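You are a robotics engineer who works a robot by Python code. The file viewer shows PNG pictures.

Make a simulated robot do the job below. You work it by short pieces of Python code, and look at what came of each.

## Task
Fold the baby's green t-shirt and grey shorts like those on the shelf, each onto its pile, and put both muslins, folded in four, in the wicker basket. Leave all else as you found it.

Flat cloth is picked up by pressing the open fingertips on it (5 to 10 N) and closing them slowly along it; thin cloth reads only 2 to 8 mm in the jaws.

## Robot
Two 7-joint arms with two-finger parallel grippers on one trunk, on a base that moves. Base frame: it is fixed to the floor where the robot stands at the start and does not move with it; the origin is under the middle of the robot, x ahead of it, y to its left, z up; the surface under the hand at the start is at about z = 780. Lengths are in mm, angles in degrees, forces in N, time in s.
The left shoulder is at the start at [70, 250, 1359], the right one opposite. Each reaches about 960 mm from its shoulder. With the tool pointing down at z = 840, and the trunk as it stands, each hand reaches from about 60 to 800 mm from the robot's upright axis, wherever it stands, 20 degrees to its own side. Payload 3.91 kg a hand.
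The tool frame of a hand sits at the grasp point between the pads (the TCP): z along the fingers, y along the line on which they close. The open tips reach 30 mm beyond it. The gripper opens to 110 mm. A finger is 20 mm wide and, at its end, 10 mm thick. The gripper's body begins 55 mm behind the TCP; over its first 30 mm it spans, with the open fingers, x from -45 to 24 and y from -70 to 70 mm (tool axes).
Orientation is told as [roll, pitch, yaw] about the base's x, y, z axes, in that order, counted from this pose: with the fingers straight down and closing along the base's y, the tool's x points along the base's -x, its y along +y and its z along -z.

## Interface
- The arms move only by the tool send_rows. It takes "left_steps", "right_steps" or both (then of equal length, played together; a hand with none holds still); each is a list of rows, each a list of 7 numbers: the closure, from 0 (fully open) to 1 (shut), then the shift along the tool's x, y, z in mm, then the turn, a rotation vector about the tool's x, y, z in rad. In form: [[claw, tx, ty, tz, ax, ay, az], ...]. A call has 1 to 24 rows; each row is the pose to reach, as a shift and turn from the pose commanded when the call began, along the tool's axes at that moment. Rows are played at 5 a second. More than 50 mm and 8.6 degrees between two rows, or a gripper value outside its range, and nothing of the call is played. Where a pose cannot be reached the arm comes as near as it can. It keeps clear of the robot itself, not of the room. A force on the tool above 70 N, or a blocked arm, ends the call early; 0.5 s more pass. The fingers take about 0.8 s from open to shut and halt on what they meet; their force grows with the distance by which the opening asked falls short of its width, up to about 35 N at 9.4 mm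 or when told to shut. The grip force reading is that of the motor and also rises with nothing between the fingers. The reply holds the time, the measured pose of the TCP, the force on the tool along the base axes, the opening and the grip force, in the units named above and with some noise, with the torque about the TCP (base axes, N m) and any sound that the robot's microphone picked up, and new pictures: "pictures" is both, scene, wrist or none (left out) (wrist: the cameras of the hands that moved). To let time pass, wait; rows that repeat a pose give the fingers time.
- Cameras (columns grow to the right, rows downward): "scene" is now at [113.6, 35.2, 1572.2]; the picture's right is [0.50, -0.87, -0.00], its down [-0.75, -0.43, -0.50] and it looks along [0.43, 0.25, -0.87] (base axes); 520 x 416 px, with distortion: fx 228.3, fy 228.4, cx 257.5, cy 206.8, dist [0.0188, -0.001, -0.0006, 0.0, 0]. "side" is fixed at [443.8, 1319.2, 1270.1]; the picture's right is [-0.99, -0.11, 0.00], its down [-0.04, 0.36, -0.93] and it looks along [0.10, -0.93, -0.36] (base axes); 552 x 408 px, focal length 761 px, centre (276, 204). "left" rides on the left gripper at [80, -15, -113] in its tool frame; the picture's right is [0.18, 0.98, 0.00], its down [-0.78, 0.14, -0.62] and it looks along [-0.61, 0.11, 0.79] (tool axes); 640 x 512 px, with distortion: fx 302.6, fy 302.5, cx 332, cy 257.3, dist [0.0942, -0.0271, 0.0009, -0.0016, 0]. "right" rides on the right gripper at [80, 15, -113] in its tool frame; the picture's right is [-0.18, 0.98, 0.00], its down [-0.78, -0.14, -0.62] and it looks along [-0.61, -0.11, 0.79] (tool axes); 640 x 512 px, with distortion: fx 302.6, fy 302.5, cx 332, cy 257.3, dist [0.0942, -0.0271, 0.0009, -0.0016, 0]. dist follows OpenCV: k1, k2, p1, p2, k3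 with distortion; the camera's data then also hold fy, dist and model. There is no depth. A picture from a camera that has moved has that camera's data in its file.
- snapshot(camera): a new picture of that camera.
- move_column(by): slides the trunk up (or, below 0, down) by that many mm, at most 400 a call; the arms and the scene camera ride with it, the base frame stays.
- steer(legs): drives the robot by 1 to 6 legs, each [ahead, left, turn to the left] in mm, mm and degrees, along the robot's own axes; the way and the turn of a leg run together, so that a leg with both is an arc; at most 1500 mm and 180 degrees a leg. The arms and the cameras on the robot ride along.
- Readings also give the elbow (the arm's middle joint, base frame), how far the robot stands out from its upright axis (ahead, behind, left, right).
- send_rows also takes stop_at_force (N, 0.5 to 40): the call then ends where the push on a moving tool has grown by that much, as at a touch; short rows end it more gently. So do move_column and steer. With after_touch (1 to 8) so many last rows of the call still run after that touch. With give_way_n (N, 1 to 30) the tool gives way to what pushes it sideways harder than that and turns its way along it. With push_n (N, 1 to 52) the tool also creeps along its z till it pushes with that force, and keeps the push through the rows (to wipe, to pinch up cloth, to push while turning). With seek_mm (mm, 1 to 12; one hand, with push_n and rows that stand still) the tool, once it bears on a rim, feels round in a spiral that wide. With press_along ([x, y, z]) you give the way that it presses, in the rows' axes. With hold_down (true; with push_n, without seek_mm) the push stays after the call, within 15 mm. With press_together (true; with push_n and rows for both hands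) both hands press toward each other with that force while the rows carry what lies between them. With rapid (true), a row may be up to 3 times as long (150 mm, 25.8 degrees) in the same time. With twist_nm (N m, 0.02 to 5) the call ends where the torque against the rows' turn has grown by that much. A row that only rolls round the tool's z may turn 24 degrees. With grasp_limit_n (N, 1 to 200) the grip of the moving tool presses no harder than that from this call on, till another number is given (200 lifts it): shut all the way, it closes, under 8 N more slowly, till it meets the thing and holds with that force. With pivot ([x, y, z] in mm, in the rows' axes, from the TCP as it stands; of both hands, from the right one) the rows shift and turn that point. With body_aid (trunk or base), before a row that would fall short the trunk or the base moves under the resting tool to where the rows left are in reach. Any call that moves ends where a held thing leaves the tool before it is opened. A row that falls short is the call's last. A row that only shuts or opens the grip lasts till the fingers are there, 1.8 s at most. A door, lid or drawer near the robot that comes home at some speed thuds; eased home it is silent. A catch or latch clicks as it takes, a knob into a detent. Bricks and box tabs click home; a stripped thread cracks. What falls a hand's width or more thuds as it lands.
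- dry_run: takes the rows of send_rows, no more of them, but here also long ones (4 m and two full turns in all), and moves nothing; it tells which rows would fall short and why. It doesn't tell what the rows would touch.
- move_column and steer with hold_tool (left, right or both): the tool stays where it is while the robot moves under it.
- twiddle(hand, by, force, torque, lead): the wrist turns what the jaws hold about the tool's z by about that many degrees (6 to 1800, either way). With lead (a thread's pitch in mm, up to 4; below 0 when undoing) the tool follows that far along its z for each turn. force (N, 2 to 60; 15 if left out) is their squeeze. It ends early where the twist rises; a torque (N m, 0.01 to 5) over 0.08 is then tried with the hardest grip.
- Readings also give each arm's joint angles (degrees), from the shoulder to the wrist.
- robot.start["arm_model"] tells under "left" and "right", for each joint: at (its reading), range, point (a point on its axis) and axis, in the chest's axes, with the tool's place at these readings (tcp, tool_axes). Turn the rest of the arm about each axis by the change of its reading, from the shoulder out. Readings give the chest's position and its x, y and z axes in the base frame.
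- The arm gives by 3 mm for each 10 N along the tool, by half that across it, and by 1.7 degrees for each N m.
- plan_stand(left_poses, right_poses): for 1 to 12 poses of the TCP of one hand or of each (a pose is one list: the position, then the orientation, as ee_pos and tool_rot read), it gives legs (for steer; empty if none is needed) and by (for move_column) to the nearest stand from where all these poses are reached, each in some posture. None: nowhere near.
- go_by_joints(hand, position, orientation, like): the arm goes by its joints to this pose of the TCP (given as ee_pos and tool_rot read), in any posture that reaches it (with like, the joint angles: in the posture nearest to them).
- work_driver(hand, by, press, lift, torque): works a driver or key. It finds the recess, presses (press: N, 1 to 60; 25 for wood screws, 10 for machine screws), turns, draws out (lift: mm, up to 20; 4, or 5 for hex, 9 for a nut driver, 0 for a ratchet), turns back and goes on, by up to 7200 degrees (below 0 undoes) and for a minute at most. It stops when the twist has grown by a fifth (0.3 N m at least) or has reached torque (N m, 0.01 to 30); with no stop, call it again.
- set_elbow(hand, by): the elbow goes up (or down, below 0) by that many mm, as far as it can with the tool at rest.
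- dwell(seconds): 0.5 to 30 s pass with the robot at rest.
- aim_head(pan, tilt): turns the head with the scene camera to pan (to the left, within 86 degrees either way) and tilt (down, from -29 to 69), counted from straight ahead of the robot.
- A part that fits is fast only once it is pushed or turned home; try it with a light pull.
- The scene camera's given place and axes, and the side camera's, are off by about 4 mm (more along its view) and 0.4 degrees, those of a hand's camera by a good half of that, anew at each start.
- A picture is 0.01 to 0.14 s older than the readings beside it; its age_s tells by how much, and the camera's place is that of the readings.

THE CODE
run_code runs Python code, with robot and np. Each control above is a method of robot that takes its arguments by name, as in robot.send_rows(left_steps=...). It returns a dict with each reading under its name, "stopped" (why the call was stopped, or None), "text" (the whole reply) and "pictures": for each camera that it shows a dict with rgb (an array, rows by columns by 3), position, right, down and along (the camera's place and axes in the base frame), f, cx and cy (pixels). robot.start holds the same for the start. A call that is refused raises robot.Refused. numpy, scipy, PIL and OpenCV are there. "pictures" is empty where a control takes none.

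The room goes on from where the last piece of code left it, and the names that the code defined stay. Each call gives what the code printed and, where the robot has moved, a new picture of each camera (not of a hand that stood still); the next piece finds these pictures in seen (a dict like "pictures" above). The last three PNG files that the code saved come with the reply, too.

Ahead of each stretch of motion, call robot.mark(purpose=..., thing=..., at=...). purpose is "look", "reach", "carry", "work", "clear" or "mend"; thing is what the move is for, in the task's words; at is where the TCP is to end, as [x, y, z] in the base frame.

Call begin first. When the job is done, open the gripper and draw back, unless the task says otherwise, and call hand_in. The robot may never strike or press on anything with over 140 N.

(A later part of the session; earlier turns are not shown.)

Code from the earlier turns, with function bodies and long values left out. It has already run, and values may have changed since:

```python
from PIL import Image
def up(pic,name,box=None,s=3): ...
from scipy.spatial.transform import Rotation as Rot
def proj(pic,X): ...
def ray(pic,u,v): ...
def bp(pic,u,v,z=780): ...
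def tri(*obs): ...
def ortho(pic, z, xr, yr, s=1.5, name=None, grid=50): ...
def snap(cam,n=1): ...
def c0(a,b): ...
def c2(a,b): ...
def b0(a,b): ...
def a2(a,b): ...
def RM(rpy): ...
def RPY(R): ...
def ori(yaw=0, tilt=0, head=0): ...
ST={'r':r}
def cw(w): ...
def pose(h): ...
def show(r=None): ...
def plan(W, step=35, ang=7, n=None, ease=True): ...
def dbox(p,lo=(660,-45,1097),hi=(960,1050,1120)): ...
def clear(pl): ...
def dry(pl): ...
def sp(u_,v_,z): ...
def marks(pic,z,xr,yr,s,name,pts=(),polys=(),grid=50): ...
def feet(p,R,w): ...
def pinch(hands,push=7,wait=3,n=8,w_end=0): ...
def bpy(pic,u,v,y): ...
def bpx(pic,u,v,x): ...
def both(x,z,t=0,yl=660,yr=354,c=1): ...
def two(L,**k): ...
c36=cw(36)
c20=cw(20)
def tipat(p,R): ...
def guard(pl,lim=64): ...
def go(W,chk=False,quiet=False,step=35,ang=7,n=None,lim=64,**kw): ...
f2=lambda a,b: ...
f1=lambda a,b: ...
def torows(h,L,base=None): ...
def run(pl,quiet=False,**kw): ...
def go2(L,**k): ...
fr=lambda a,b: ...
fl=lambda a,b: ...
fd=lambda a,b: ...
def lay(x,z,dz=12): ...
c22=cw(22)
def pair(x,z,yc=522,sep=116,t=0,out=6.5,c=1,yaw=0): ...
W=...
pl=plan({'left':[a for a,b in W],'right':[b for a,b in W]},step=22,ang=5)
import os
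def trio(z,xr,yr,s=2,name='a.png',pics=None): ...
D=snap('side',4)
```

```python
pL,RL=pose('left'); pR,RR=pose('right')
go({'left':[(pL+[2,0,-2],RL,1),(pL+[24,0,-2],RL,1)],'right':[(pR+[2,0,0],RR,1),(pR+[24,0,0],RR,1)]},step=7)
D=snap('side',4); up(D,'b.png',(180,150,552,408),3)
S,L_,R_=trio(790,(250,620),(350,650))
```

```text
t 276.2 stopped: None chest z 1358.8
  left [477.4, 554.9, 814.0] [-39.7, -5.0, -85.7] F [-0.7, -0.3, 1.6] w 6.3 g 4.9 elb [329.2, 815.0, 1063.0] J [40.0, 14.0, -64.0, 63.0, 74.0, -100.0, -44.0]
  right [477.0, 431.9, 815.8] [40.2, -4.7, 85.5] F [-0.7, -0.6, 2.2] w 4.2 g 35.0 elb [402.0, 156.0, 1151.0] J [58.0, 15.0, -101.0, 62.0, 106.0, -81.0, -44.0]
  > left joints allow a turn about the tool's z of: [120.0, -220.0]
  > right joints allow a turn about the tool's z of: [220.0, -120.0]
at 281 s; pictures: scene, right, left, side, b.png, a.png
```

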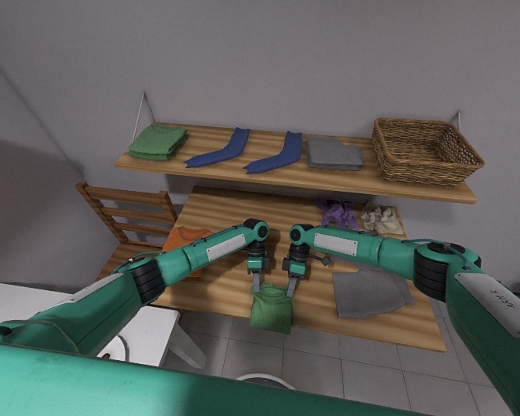

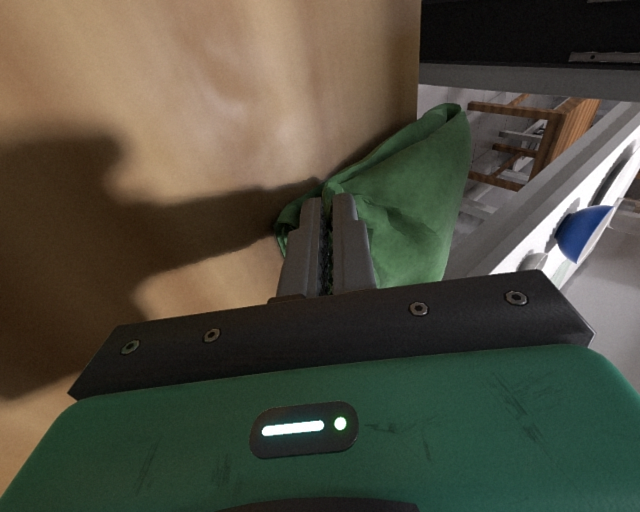

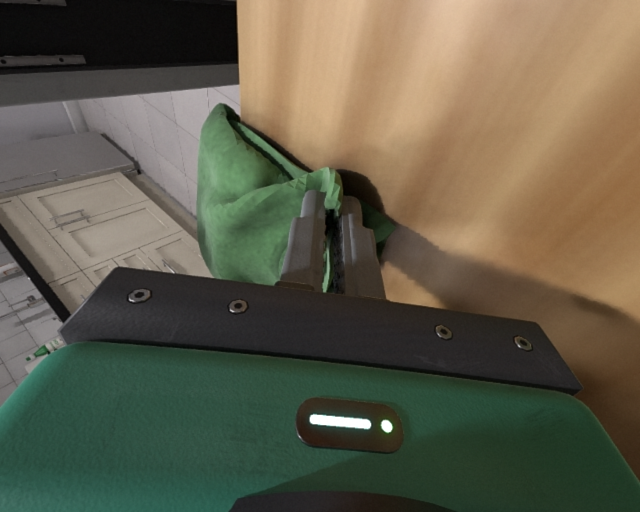

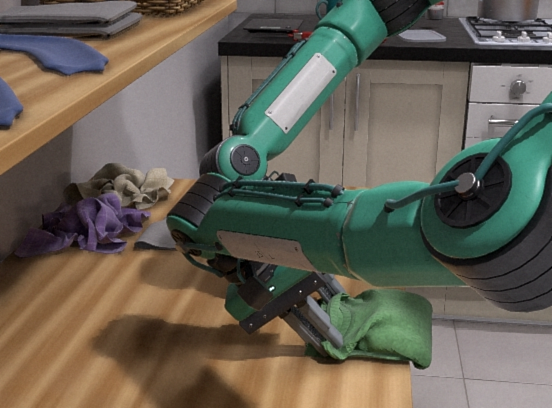

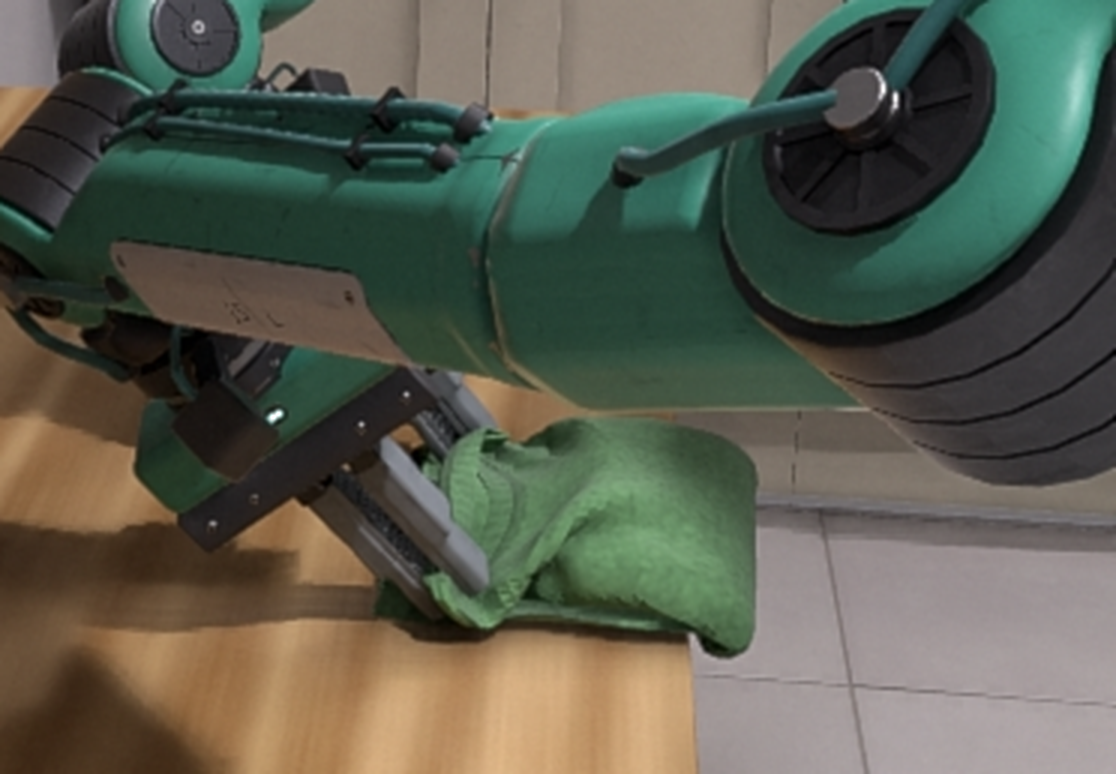

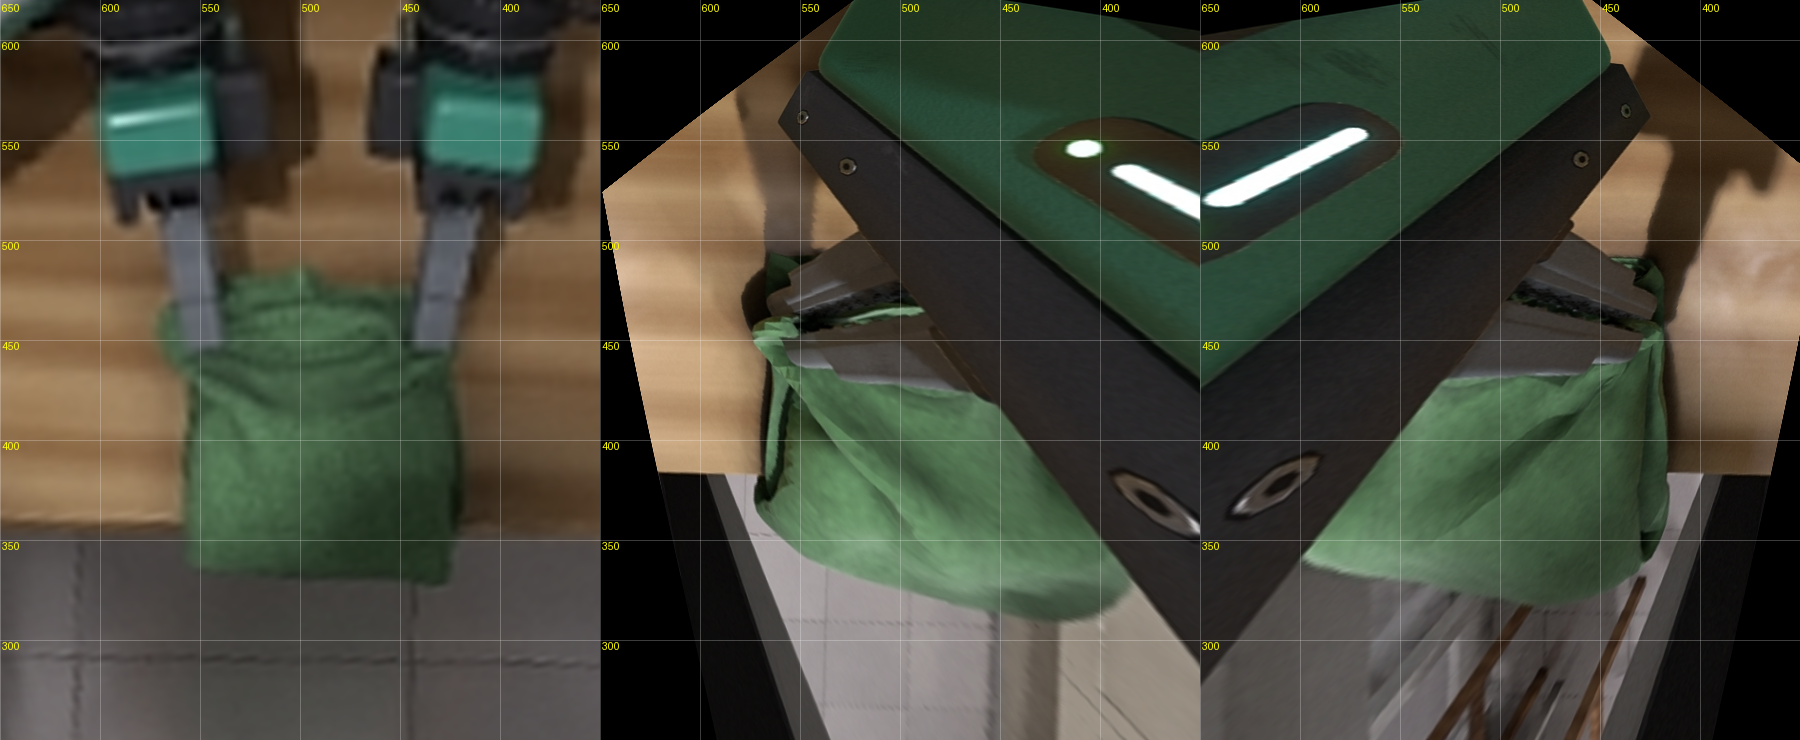

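```python
robot.mark(purpose="clear",thing="green t-shirt",at=[520,556,935])
W=[pair(463,806,yc=493,t=-42),pair(467,811,yc=493,t=-42,c=c20),pair(470,812,yc=493,t=-42,c=c20),pair(505,822,yc=493,t=-40,c=c20),pair(515,860,yc=493,t=-30,c=c22,sep=124),pair(490,930,yc=493,t=-5,c=c36,sep=140)]
go2(W,step=20,ang=6)
D=snap('side',4); up(D,'b.png',(180,150,552,408),3)
S,L_,R_=trio(800,(250,620),(350,650))
```

```text
Traceback (most recent call last):
  File "code74", line 3, in <module>
    go2(W,step=20,ang=6)
    ~~~^^^^^^^^^^^^^^^^^
  File "code45", line 6, in go2
    def go2(L,**k): return go({'left':[a for a,b in L],'right':[b for a,b in L]},**k)
                           ~~^^^^^^^^^^^^^^^^^^^^^^^^^^^^^^^^^^^^^^^^^^^^^^^^^^^^^^^^
  File "code33", line 11, in go
    pl=plan(W,step=step,ang=ang,n=n); guard(pl,lim)
                                      ~~~~~^^^^^^^^
  File "code33", line 9, in guard
    assert w>=lim and cm>35 and b>12,(h,w,cm,b)
           ^^^^^^^^^^^^^^^^^^^^^^^^^
AssertionError: ('left', np.float64(56.75216911055868), np.float64(139.5841514336745), np.float64(75.94724760443336))
at 281 s; pictures: none, as the robot has not moved
```

```python
W=[pair(463,806,yc=493,t=-40),pair(467,811,yc=493,t=-40,c=c20),pair(470,812,yc=493,t=-40,c=c20),pair(503,820,yc=493,t=-34,c=c20),pair(512,852,yc=493,t=-18,c=c22,sep=124),pair(470,925,yc=493,t=10,c=c36,sep=136)]
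go2(W,step=20,ang=6,chk=True)
D=snap('side',4); up(D,'b.png',(180,150,552,408),3)
S,L_,R_=trio(800,(250,620),(350,650))
```

```text
left rows 12 wrist-shelf 85 cam-shelf 166 body-shelf 98 | min z cam 914 body 820 tips 795
right rows 12 wrist-shelf 85 cam-shelf 166 body-shelf 98 | min z cam 914 body 820 tips 795
every row is in reach
t 287.1 stopped: None chest z 1358.7
  left [465.3, 564.5, 954.2] [10.0, -6.5, -91.0] F [0.4, -0.5, 0.1] w 34.9 g 0.1 elb [298.0, 929.8, 1091.1] J [39.0, 31.0, -67.0, 115.0, 41.0, -90.0, -20.0]
  right [465.1, 420.9, 953.9] [-10.2, -6.5, 91.2] F [-0.4, 0.0, -0.3] w 35.1 g 0.0 elb [408.0, 48.1, 1258.9] J [74.0, 31.0, -108.0, 115.0, 55.0, -66.0, 3.0]
  > left joints allow a turn about the tool's z of: [200.0, -210.0]
  > right joints allow a turn about the tool's z of: [240.0, -200.0]
at 287 s; pictures: scene, right, left, side, b.png, a.png
```

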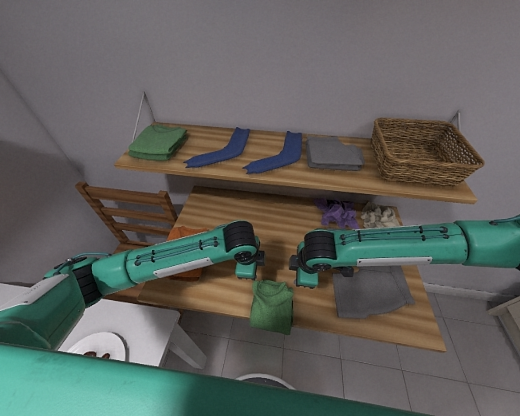

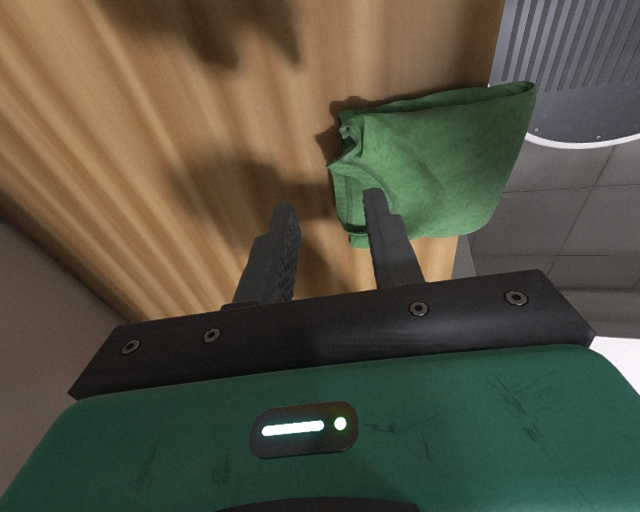

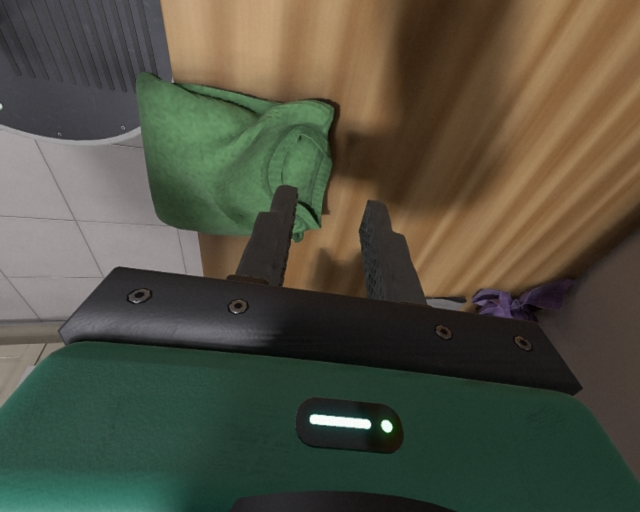

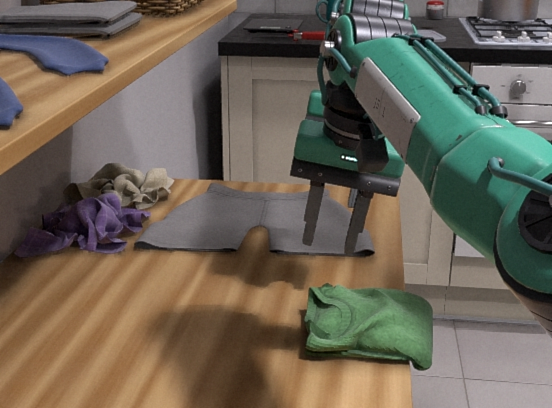

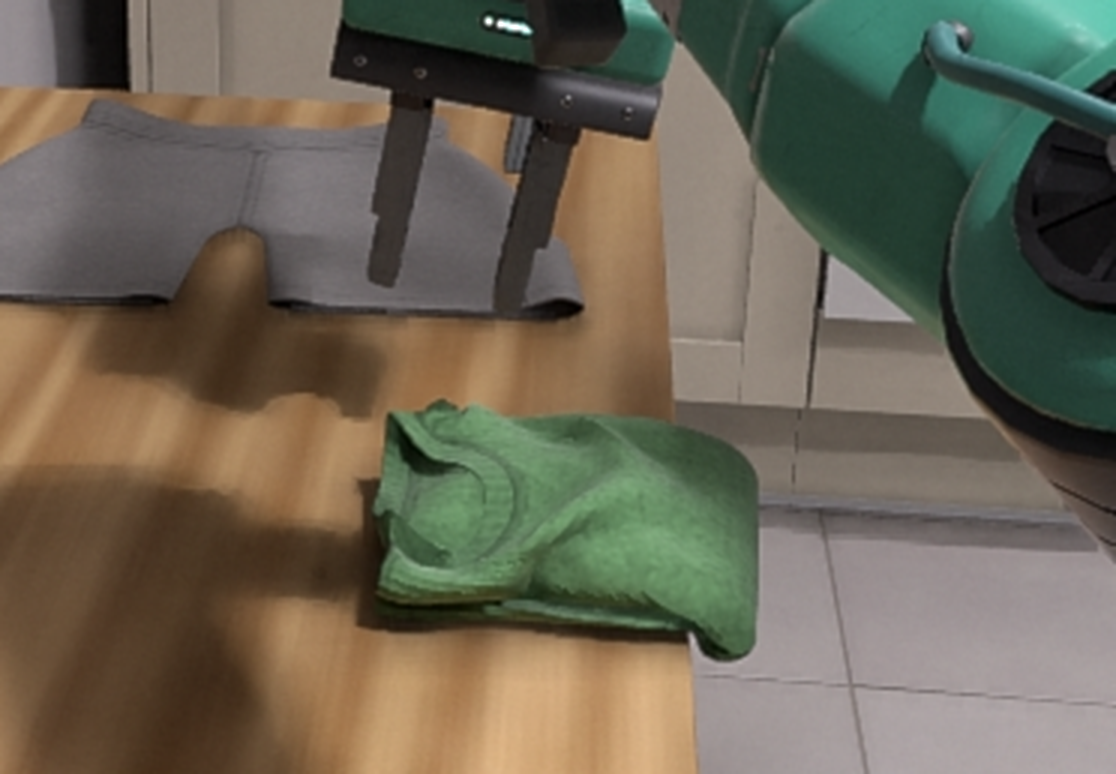

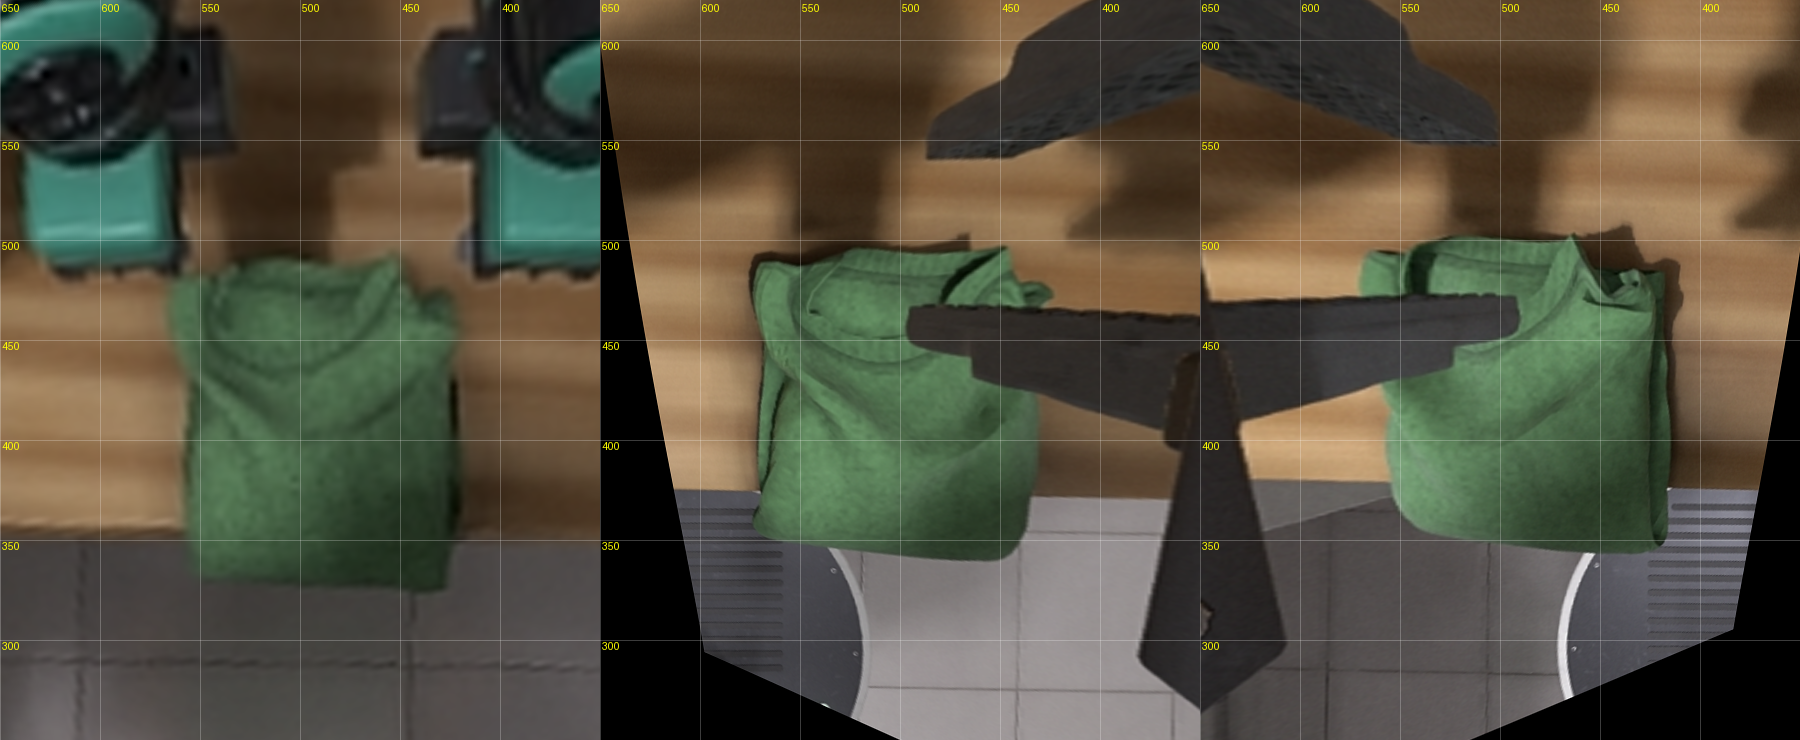

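```python
for nm,p in (('L',L_),('R',R_),('S',S)):
    pass
trio(781,(300,420),(380,600),s=2.7,pics=[S,L_,R_])
def eul(R):
    # inverse of RM
    R0=RM([0,0,0]); return Rot.from_matrix(R@R0.T).as_euler('xyz',degrees=True)
print(eul(pose('left')[1]))
def PP(w): return [*map(float,np.round(w[0],1)),*map(float,np.round(eul(w[1]),1))]
for t,out in ((80,12),(70,12),(70,25),(60,12)):
    a,b=pair(366,790,yc=493,sep=104,t=t,out=out,c=cw(70))
    print(t,out); dry(plan({'left':[a],'right':[b]}))
print(ST['r']['text'][-700:])
Ws=[pair(800,1290,yc=947,sep=104,t=60,out=12),pair(735,1175,yc=947,sep=104,t=62,out=12)]
print(robot.plan_stand(left_poses=[PP(a) for a,b in Ws],right_poses=[PP(b) for a,b in Ws])['text'])
```

```text
[ 10.   -6.5 -91. ]
80 12
left rows 12 wrist-shelf 244 cam-shelf 244 body-shelf 160 | min z cam 797 body 735 tips 745
right rows 12 wrist-shelf 244 cam-shelf 245 body-shelf 161 | min z cam 797 body 735 tips 745
every row is in reach
70 12
left rows 10 wrist-shelf 245 cam-shelf 246 body-shelf 162 | min z cam 818 body 751 tips 747
right rows 10 wrist-shelf 246 cam-shelf 246 body-shelf 162 | min z cam 818 body 751 tips 747
every row is in reach
70 25
left rows 10 wrist-shelf 245 cam-shelf 245 body-shelf 161 | min z cam 809 body 747 tips 746
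right rows 10 wrist-shelf 246 cam-shelf 246 body-shelf 162 | min z cam 809 body 747 tips 746
every row is in reach
60 12
left rows 9 wrist-shelf 245 cam-shelf 247 body-shelf 162 | min z cam 839 body 768 tips 750
right rows 9 wrist-shelf 246 cam-shelf 247 body-shelf 163 | min z cam 839 body 768 tips 750
every row is in reach
91.1]
right_ee_pos: [465.1, 420.9, 953.9]
right_tool_rot: [-10.2, -6.5, 91.2]
right_force: [-0.4, 0.0, -0.3]
right_wrist_torque: [0.02, -0.07, -0.02]
right_grip_width: 35.1
right_grip_force: 0.0
right_joint angles: [74.5, 31.1, -108.3, 115.0, 54.7, -66.4, 3.0]
right_elbow: [408.0, 48.1, 1258.9]
left joints allow a turn about the tool's z of: [200.0, -210.0]
right joints allow a turn about the tool's z of: [240.0, -200.0]
trunk travel left (down, up): [-794.0, 146.0]
robot x, y, heading: [1.6, 483.5, 0.1]
stands out: [510.0, 290.0, 520.0, 520.0]
chest position: [4.7, 488.6, 1358.7]
chest axes: [[1.0, -0.0004, -0.0036], [0.0004, 1.0, 0.0001], [0.0036, -0.0001, 1.0]]
head pan, tilt: [8.0, 47.9]
legs: [[0.0, 225.0, 0.0], [0.0, 0.0, 15.0]]
by: 0.0
at 287 s; pictures: scene, side, a.png
```

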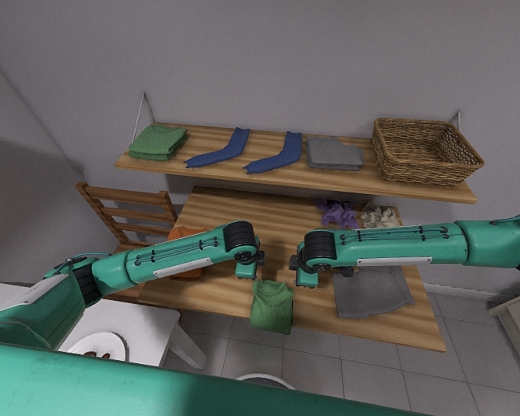

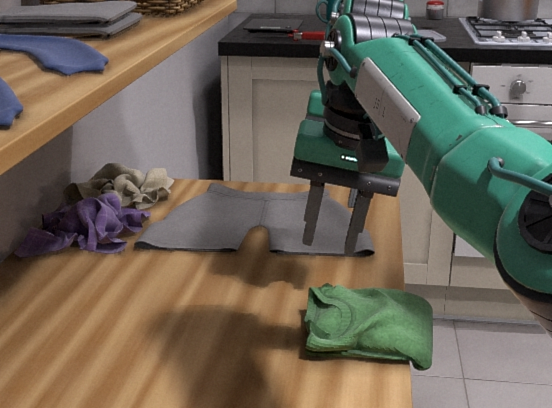

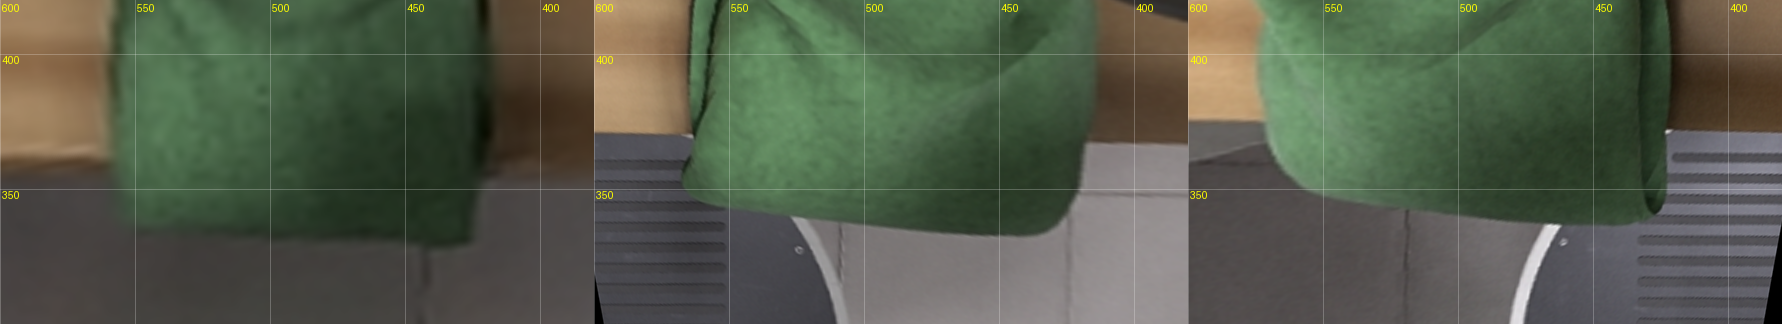

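```python
robot.mark(purpose="reach",thing="green t-shirt",at=[339,555,795])
k=dict(yc=494,sep=108,out=12)
W=[pair(375,900,t=45,c=cw(55),yc=494,sep=120,out=10),pair(312,835,t=72,c=cw(70),**k),pair(322,793,t=80,c=cw(70),**k),pair(367,790,t=80,c=cw(70),**k)]
pl=plan({'left':[a for a,b in W],'right':[b for a,b in W]},step=24,ang=7); guard(pl); dry(pl)
run(pl)
D=snap('side',4); up(D,'b.png',(280,200,552,408),4)
```

```text
left rows 15 wrist-shelf 250 cam-shelf 249 body-shelf 166 | min z cam 797 body 735 tips 745
right rows 15 wrist-shelf 251 cam-shelf 249 body-shelf 166 | min z cam 797 body 735 tips 745
every row is in reach
t 290.5 stopped: None chest z 1359.0
  left [337.4, 554.4, 795.1] [80.2, -1.8, -102.2] F [0.4, -0.3, -0.4] w 68.9 g 0.0 elb [153.8, 916.9, 1011.1] J [14.0, 29.0, -97.0, 94.0, -75.0, -75.0, 27.0]
  right [337.2, 433.7, 795.1] [-80.2, -2.1, 101.8] F [-0.7, 0.5, -3.2] w 69.1 g 0.1 elb [235.0, 92.1, 1025.0] J [28.0, 24.0, -116.0, 93.0, -63.0, -89.0, 32.0]
  > left joints allow a turn about the tool's z of: [220.0, -140.0]
  > right joints allow a turn about the tool's z of: [140.0, -220.0]
at 290 s; pictures: scene, right, left, side, b.png
```

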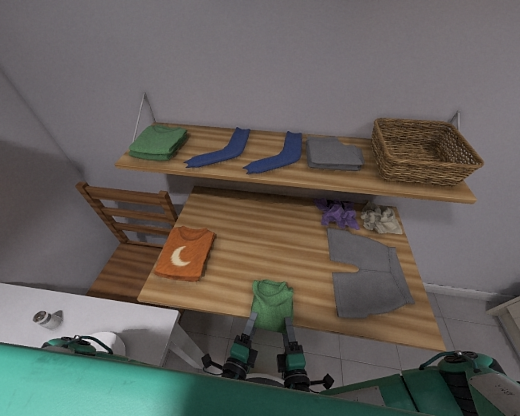

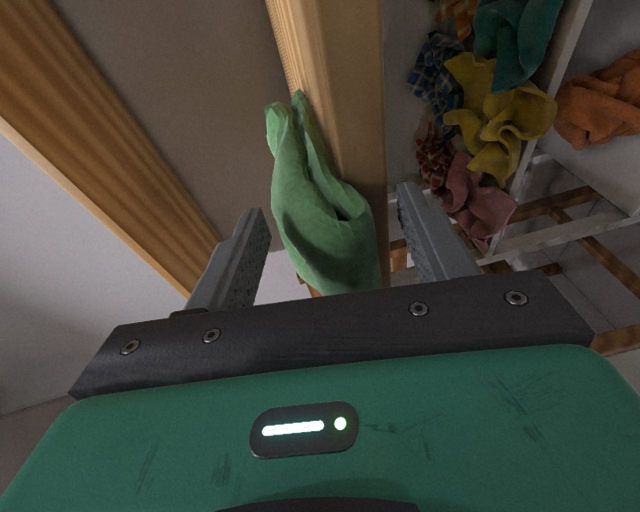

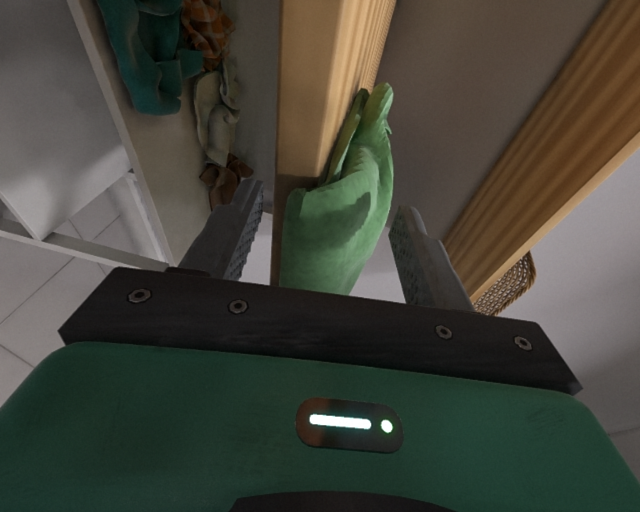

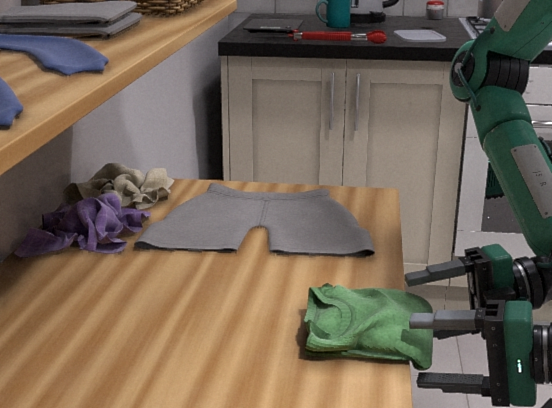

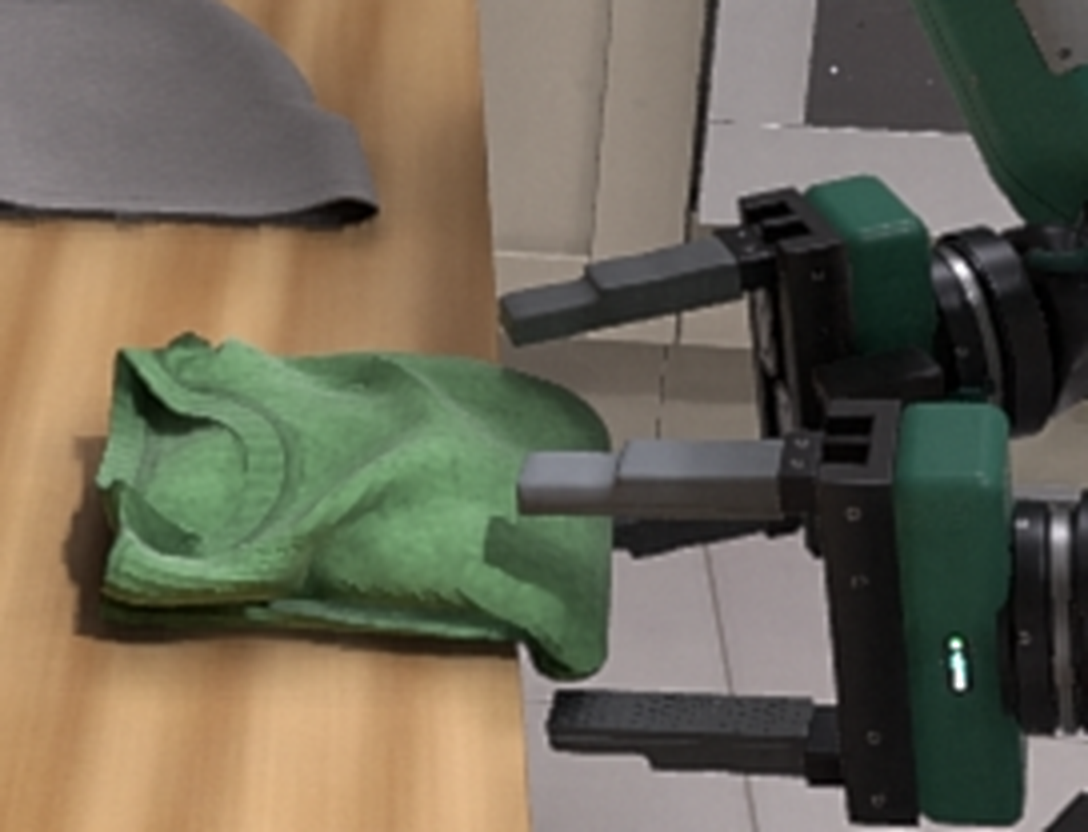

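```python
up(snap('right',4),'c.png',(380,0,640,300),3); up(snap('left',4),'a.png',(0,0,300,300),3)
W=[pair(369,793,t=80,c=cw(52),**k),pair(369.5,799,t=80,c=cw(32),**k),pair(374,801,t=80,c=cw(18),**k),pair(375,800,t=80,c=1,**k),pair(375,800,t=80,c=1,**k)]
go2(W,n=10)
D=snap('side',4); up(D,'b.png',(280,200,552,408),4)
```

```text
t 298.1 stopped: None chest z 1359.4
  left [345.9, 555.0, 805.1] [80.4, -2.1, -101.7] F [0.4, -0.3, -0.4] w 7.3 g 10.6 elb [159.9, 920.0, 1014.0] J [15.0, 30.0, -97.0, 95.0, -73.0, -76.0, 26.0]
  right [346.3, 433.8, 805.0] [-80.1, -2.2, 101.8] F [-0.8, 1.0, -3.1] w 8.4 g 34.7 elb [242.9, 88.1, 1030.9] J [29.0, 25.0, -116.0, 95.0, -61.0, -89.0, 31.0]
  > left joints allow a turn about the tool's z of: [220.0, -150.0]
  > right joints allow a turn about the tool's z of: [150.0, -220.0]
at 300 s; pictures: scene, right, left, side, c.png, a.png, b.png
```

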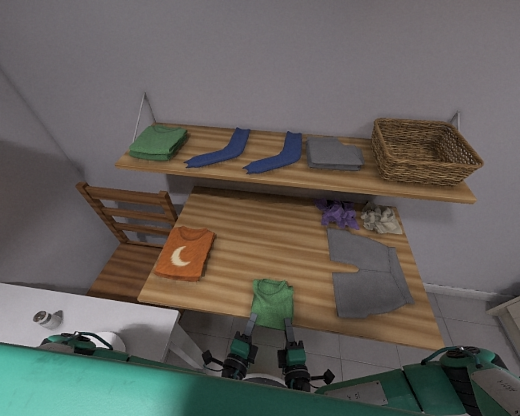

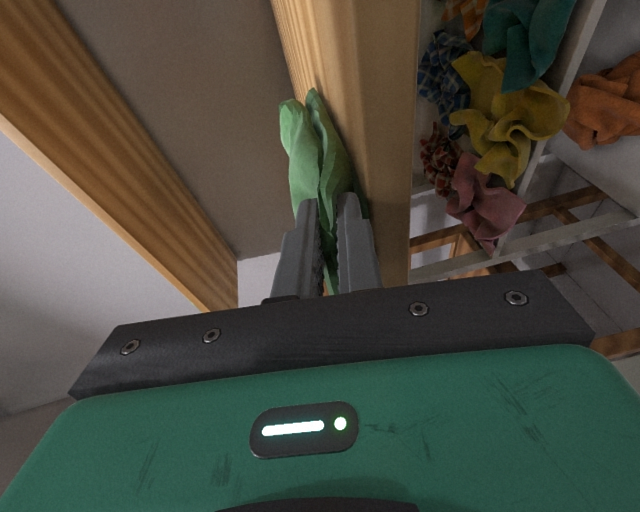

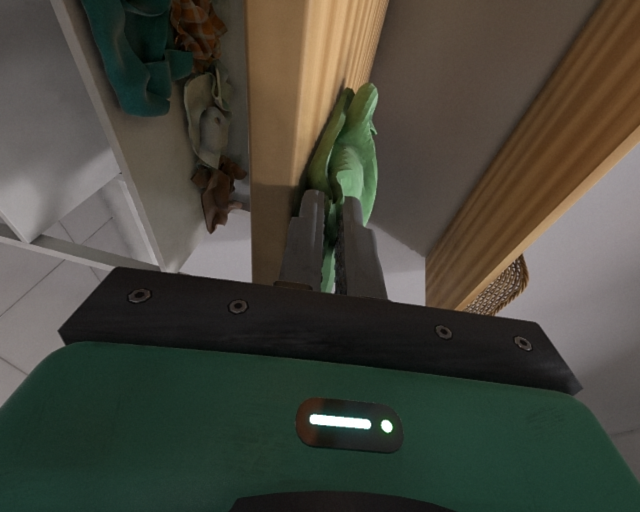

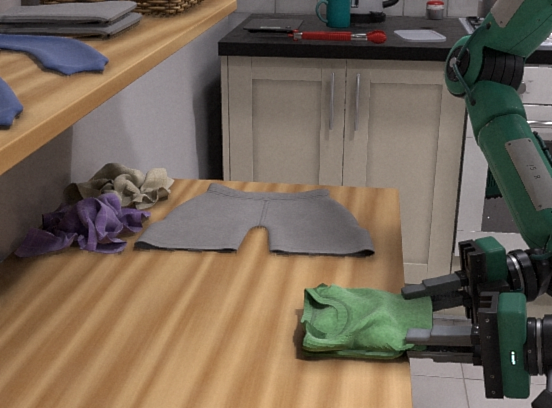

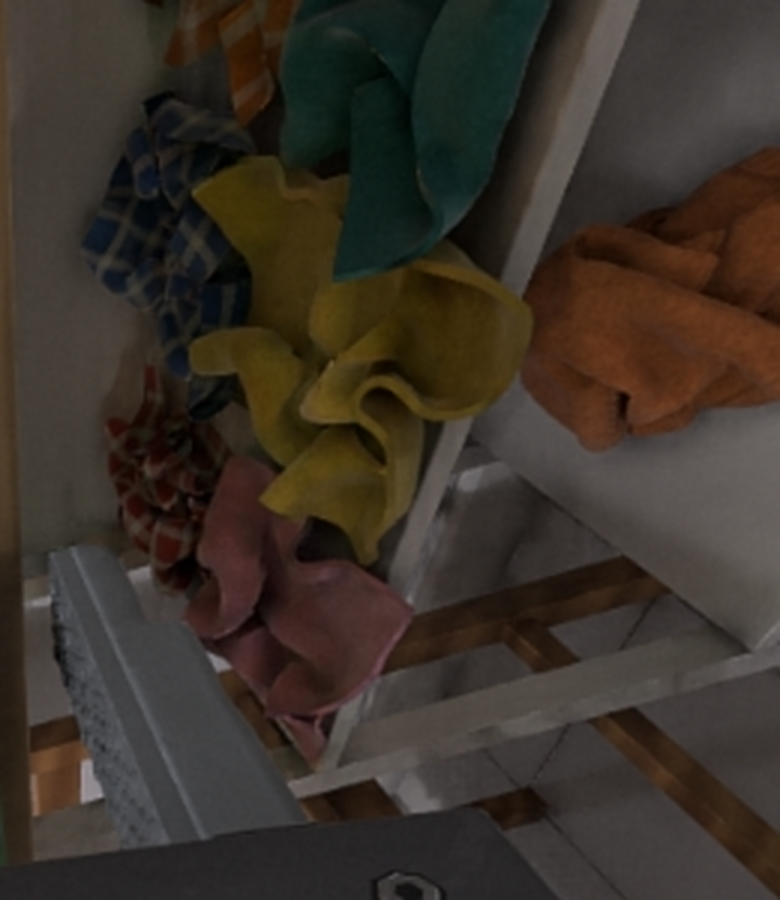

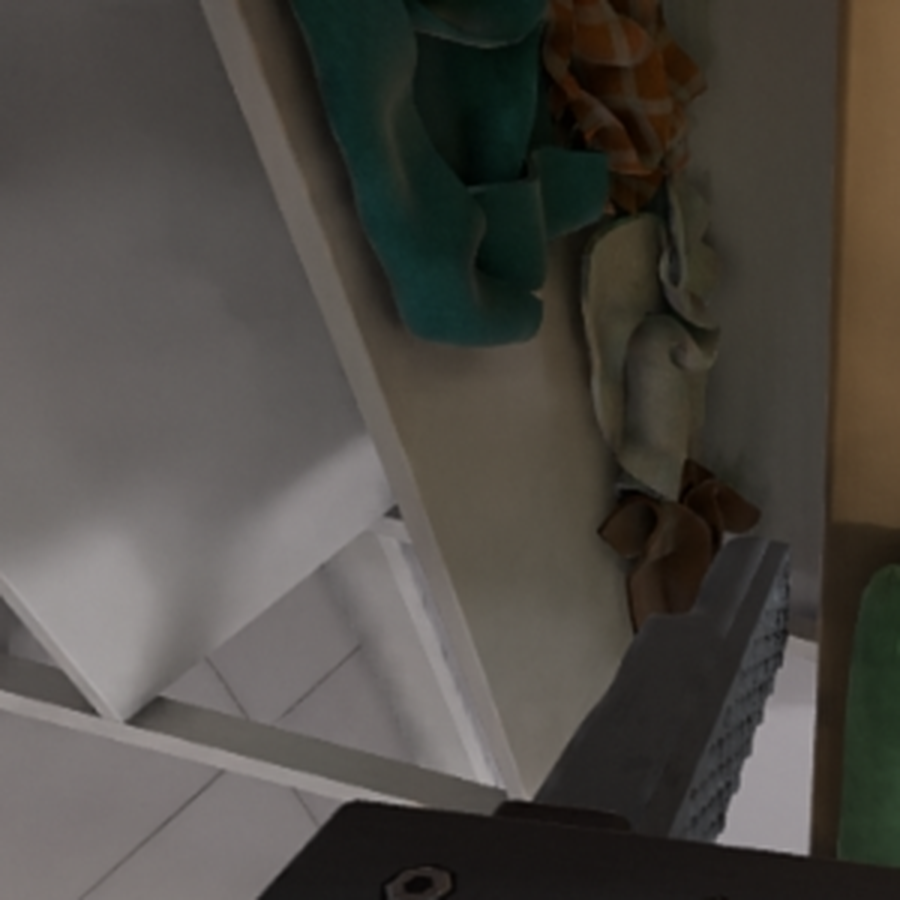

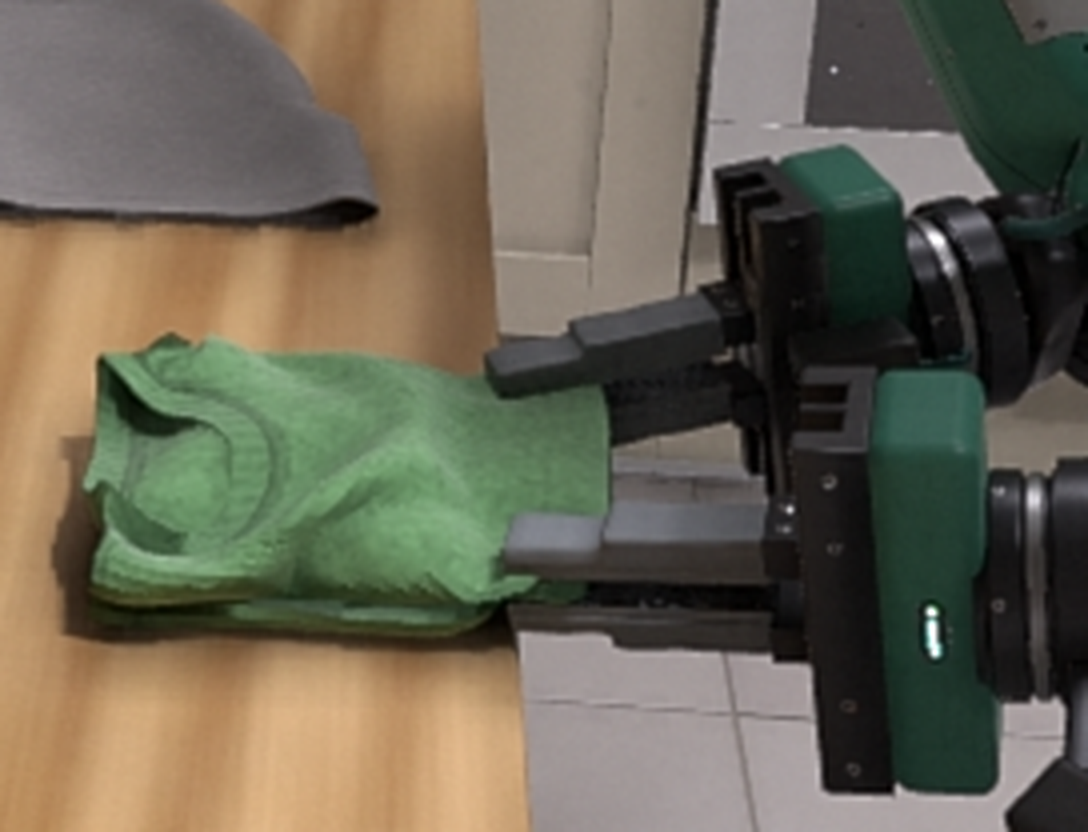

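```python
robot.mark(purpose="carry",thing="green t-shirt",at=[708,1005,1188])
k=dict(sep=108,out=12)
W=[pair(380,850,yc=494,t=76,**k),pair(405,950,yc=496,t=70,**k),pair(470,1150,yc=505,t=68,yaw=-8,**k),pair(545,1310,yc=520,t=68,yaw=-18,**k)]
pl=plan({'left':[a for a,b in W],'right':[b for a,b in W]},step=32,ang=6); guard(pl); dry(pl)
run(pl)
D=snap('side',2); up(D,'b.png',None,2)
```

```text
left rows 19 wrist-shelf 379 cam-shelf 276 body-shelf 235 | min z cam 824 body 761 tips 805
right rows 19 wrist-shelf 416 cam-shelf 336 body-shelf 275 | min z cam 824 body 761 tips 805
left hand would fall short: row 13, 14, 15, 16 (row 13: joint 4 at its end (1 is at the shoulder); short by 31.0 mm and 1.0 degrees; another posture of the arm reaches the last pose; with body_aid the robot looks for a place from which the rows are in reach)
t 303.7 stopped: None chest z 1358.8
  left [447.1, 567.3, 1142.9] [68.8, -4.7, -108.4] F [0.0, -1.0, 0.6] w 7.3 g 10.1 elb [282.0, 989.1, 1130.1] J [42.0, 42.0, -77.0, 144.0, -13.0, -80.0, -15.0]
  right [438.1, 450.8, 1173.4] [-68.6, -4.2, 92.5] F [-0.2, 1.9, -3.5] w 8.4 g 34.6 elb [373.1, 102.3, 1136.1] J [54.0, 23.0, -86.0, 141.0, -14.0, -112.0, -8.0]
  > left hand out of reach, approached as far as the arm can: row 13 (row 13: joint 4 at its end (1 is at the shoulder); short by 31.0 mm and 1.0 degrees)
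  > left joints allow a turn about the tool's z of: [220.0, -200.0]
  > right joints allow a turn about the tool's z of: [200.0, -250.0]
at 305 s; pictures: scene, right, left, side, b.png
```

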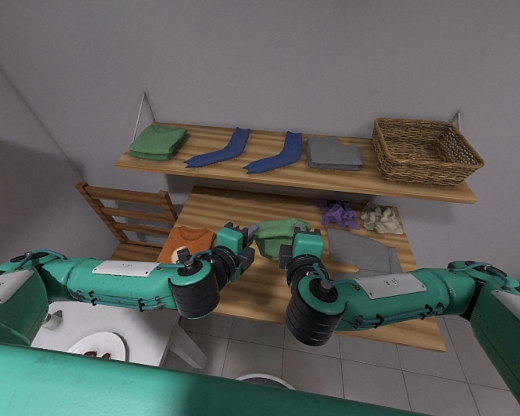

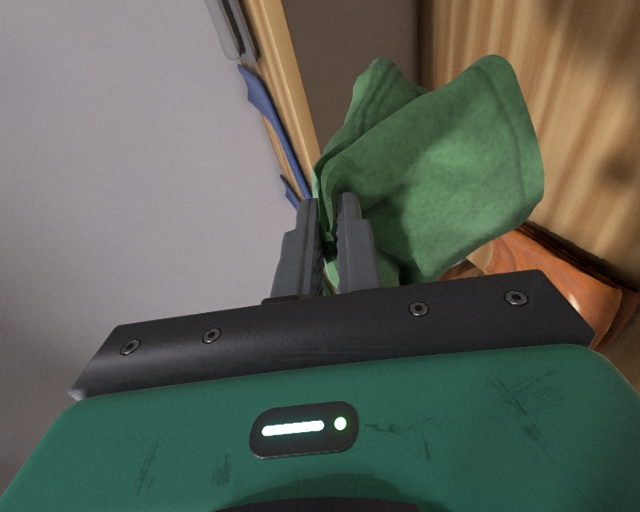

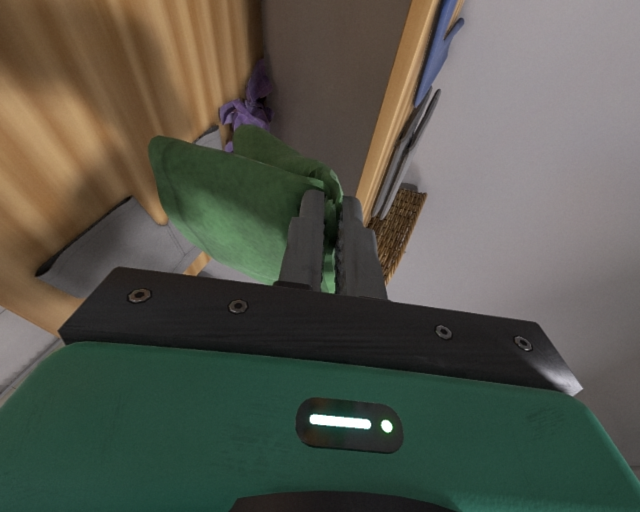

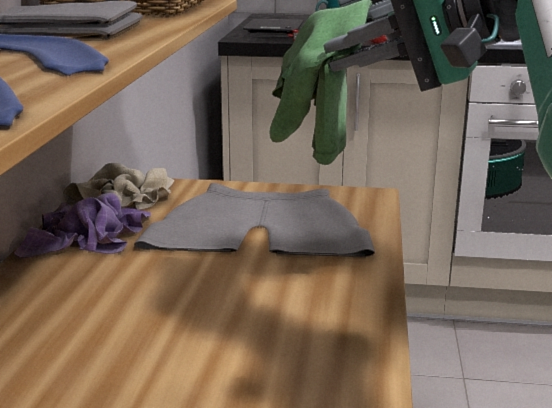

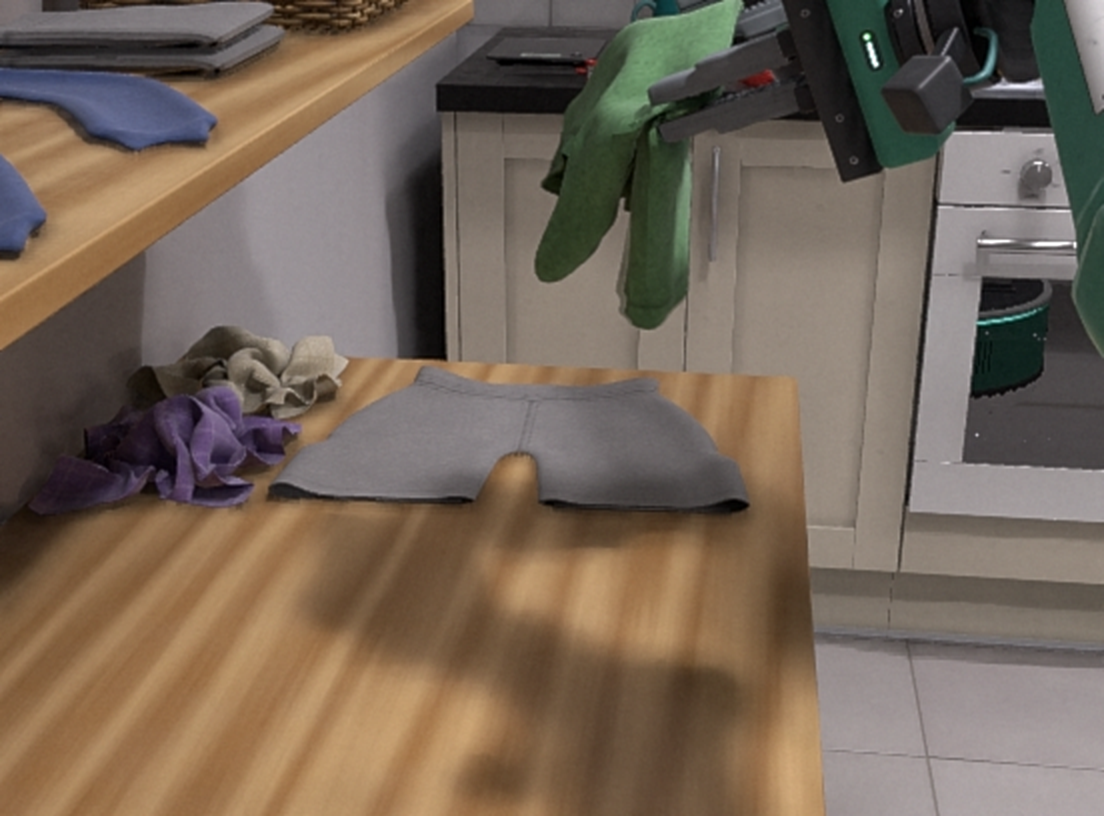

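```python
def ok(pl):
    kw={}
    for h,L in pl.items():
        if len(L)>24: L=[L[i] for i in np.linspace(0,len(L)-1,24).round().astype(int)]
        kw[h+'_steps']=torows(h,L)
    t=robot.dry_run(**kw)['text']
    if 'every row is in reach' not in t: print(t[:700]); return False
    return True
def gs(W,quiet=False,step=35,ang=7,n=None,lim=64,test=False,**kw):
    if isinstance(W,list): W={'left':[a for a,b in W],'right':[b for a,b in W]}
    pl=plan(W,step=step,ang=ang,n=n); clear(pl); guard(pl,lim)
    assert ok(pl),'not in reach'
    if test: print('ok'); return pl
    return run(pl,quiet=quiet,**kw)
W=[pair(540,1175,yc=505,t=66,yaw=-10,**k),pair(578,1255,yc=510,t=68,yaw=-14,**k),pair(605,1315,yc=520,t=70,yaw=-20,**k)]
gs(W,step=30)
```

```text
left rows 10 wrist-shelf 324 cam-shelf 222 body-shelf 184 | min z cam 1169 body 1101 tips 1127
right rows 10 wrist-shelf 356 cam-shelf 277 body-shelf 222 | min z cam 1196 body 1127 tips 1153
t 308.8 stopped: None chest z 1360.1
  left [600.1, 583.9, 1324.6] [70.1, -4.0, -121.3] F [0.3, 0.0, -0.3] w 7.3 g 9.7 elb [345.0, 1016.1, 1271.9] J [70.0, 46.0, -62.0, 127.0, 37.0, -58.0, -35.0]
  right [557.6, 472.3, 1325.0] [-70.1, -4.2, 81.5] F [0.3, 1.2, -2.9] w 8.4 g 34.4 elb [455.1, 141.2, 1306.9] J [82.0, 17.0, -77.0, 124.0, 15.0, -116.0, -1.0]
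  > left joints allow a turn about the tool's z of: [220.0, -240.0]
  > right joints allow a turn about the tool's z of: [170.0, -240.0]
at 309 s; pictures: scene, right, left, side
```

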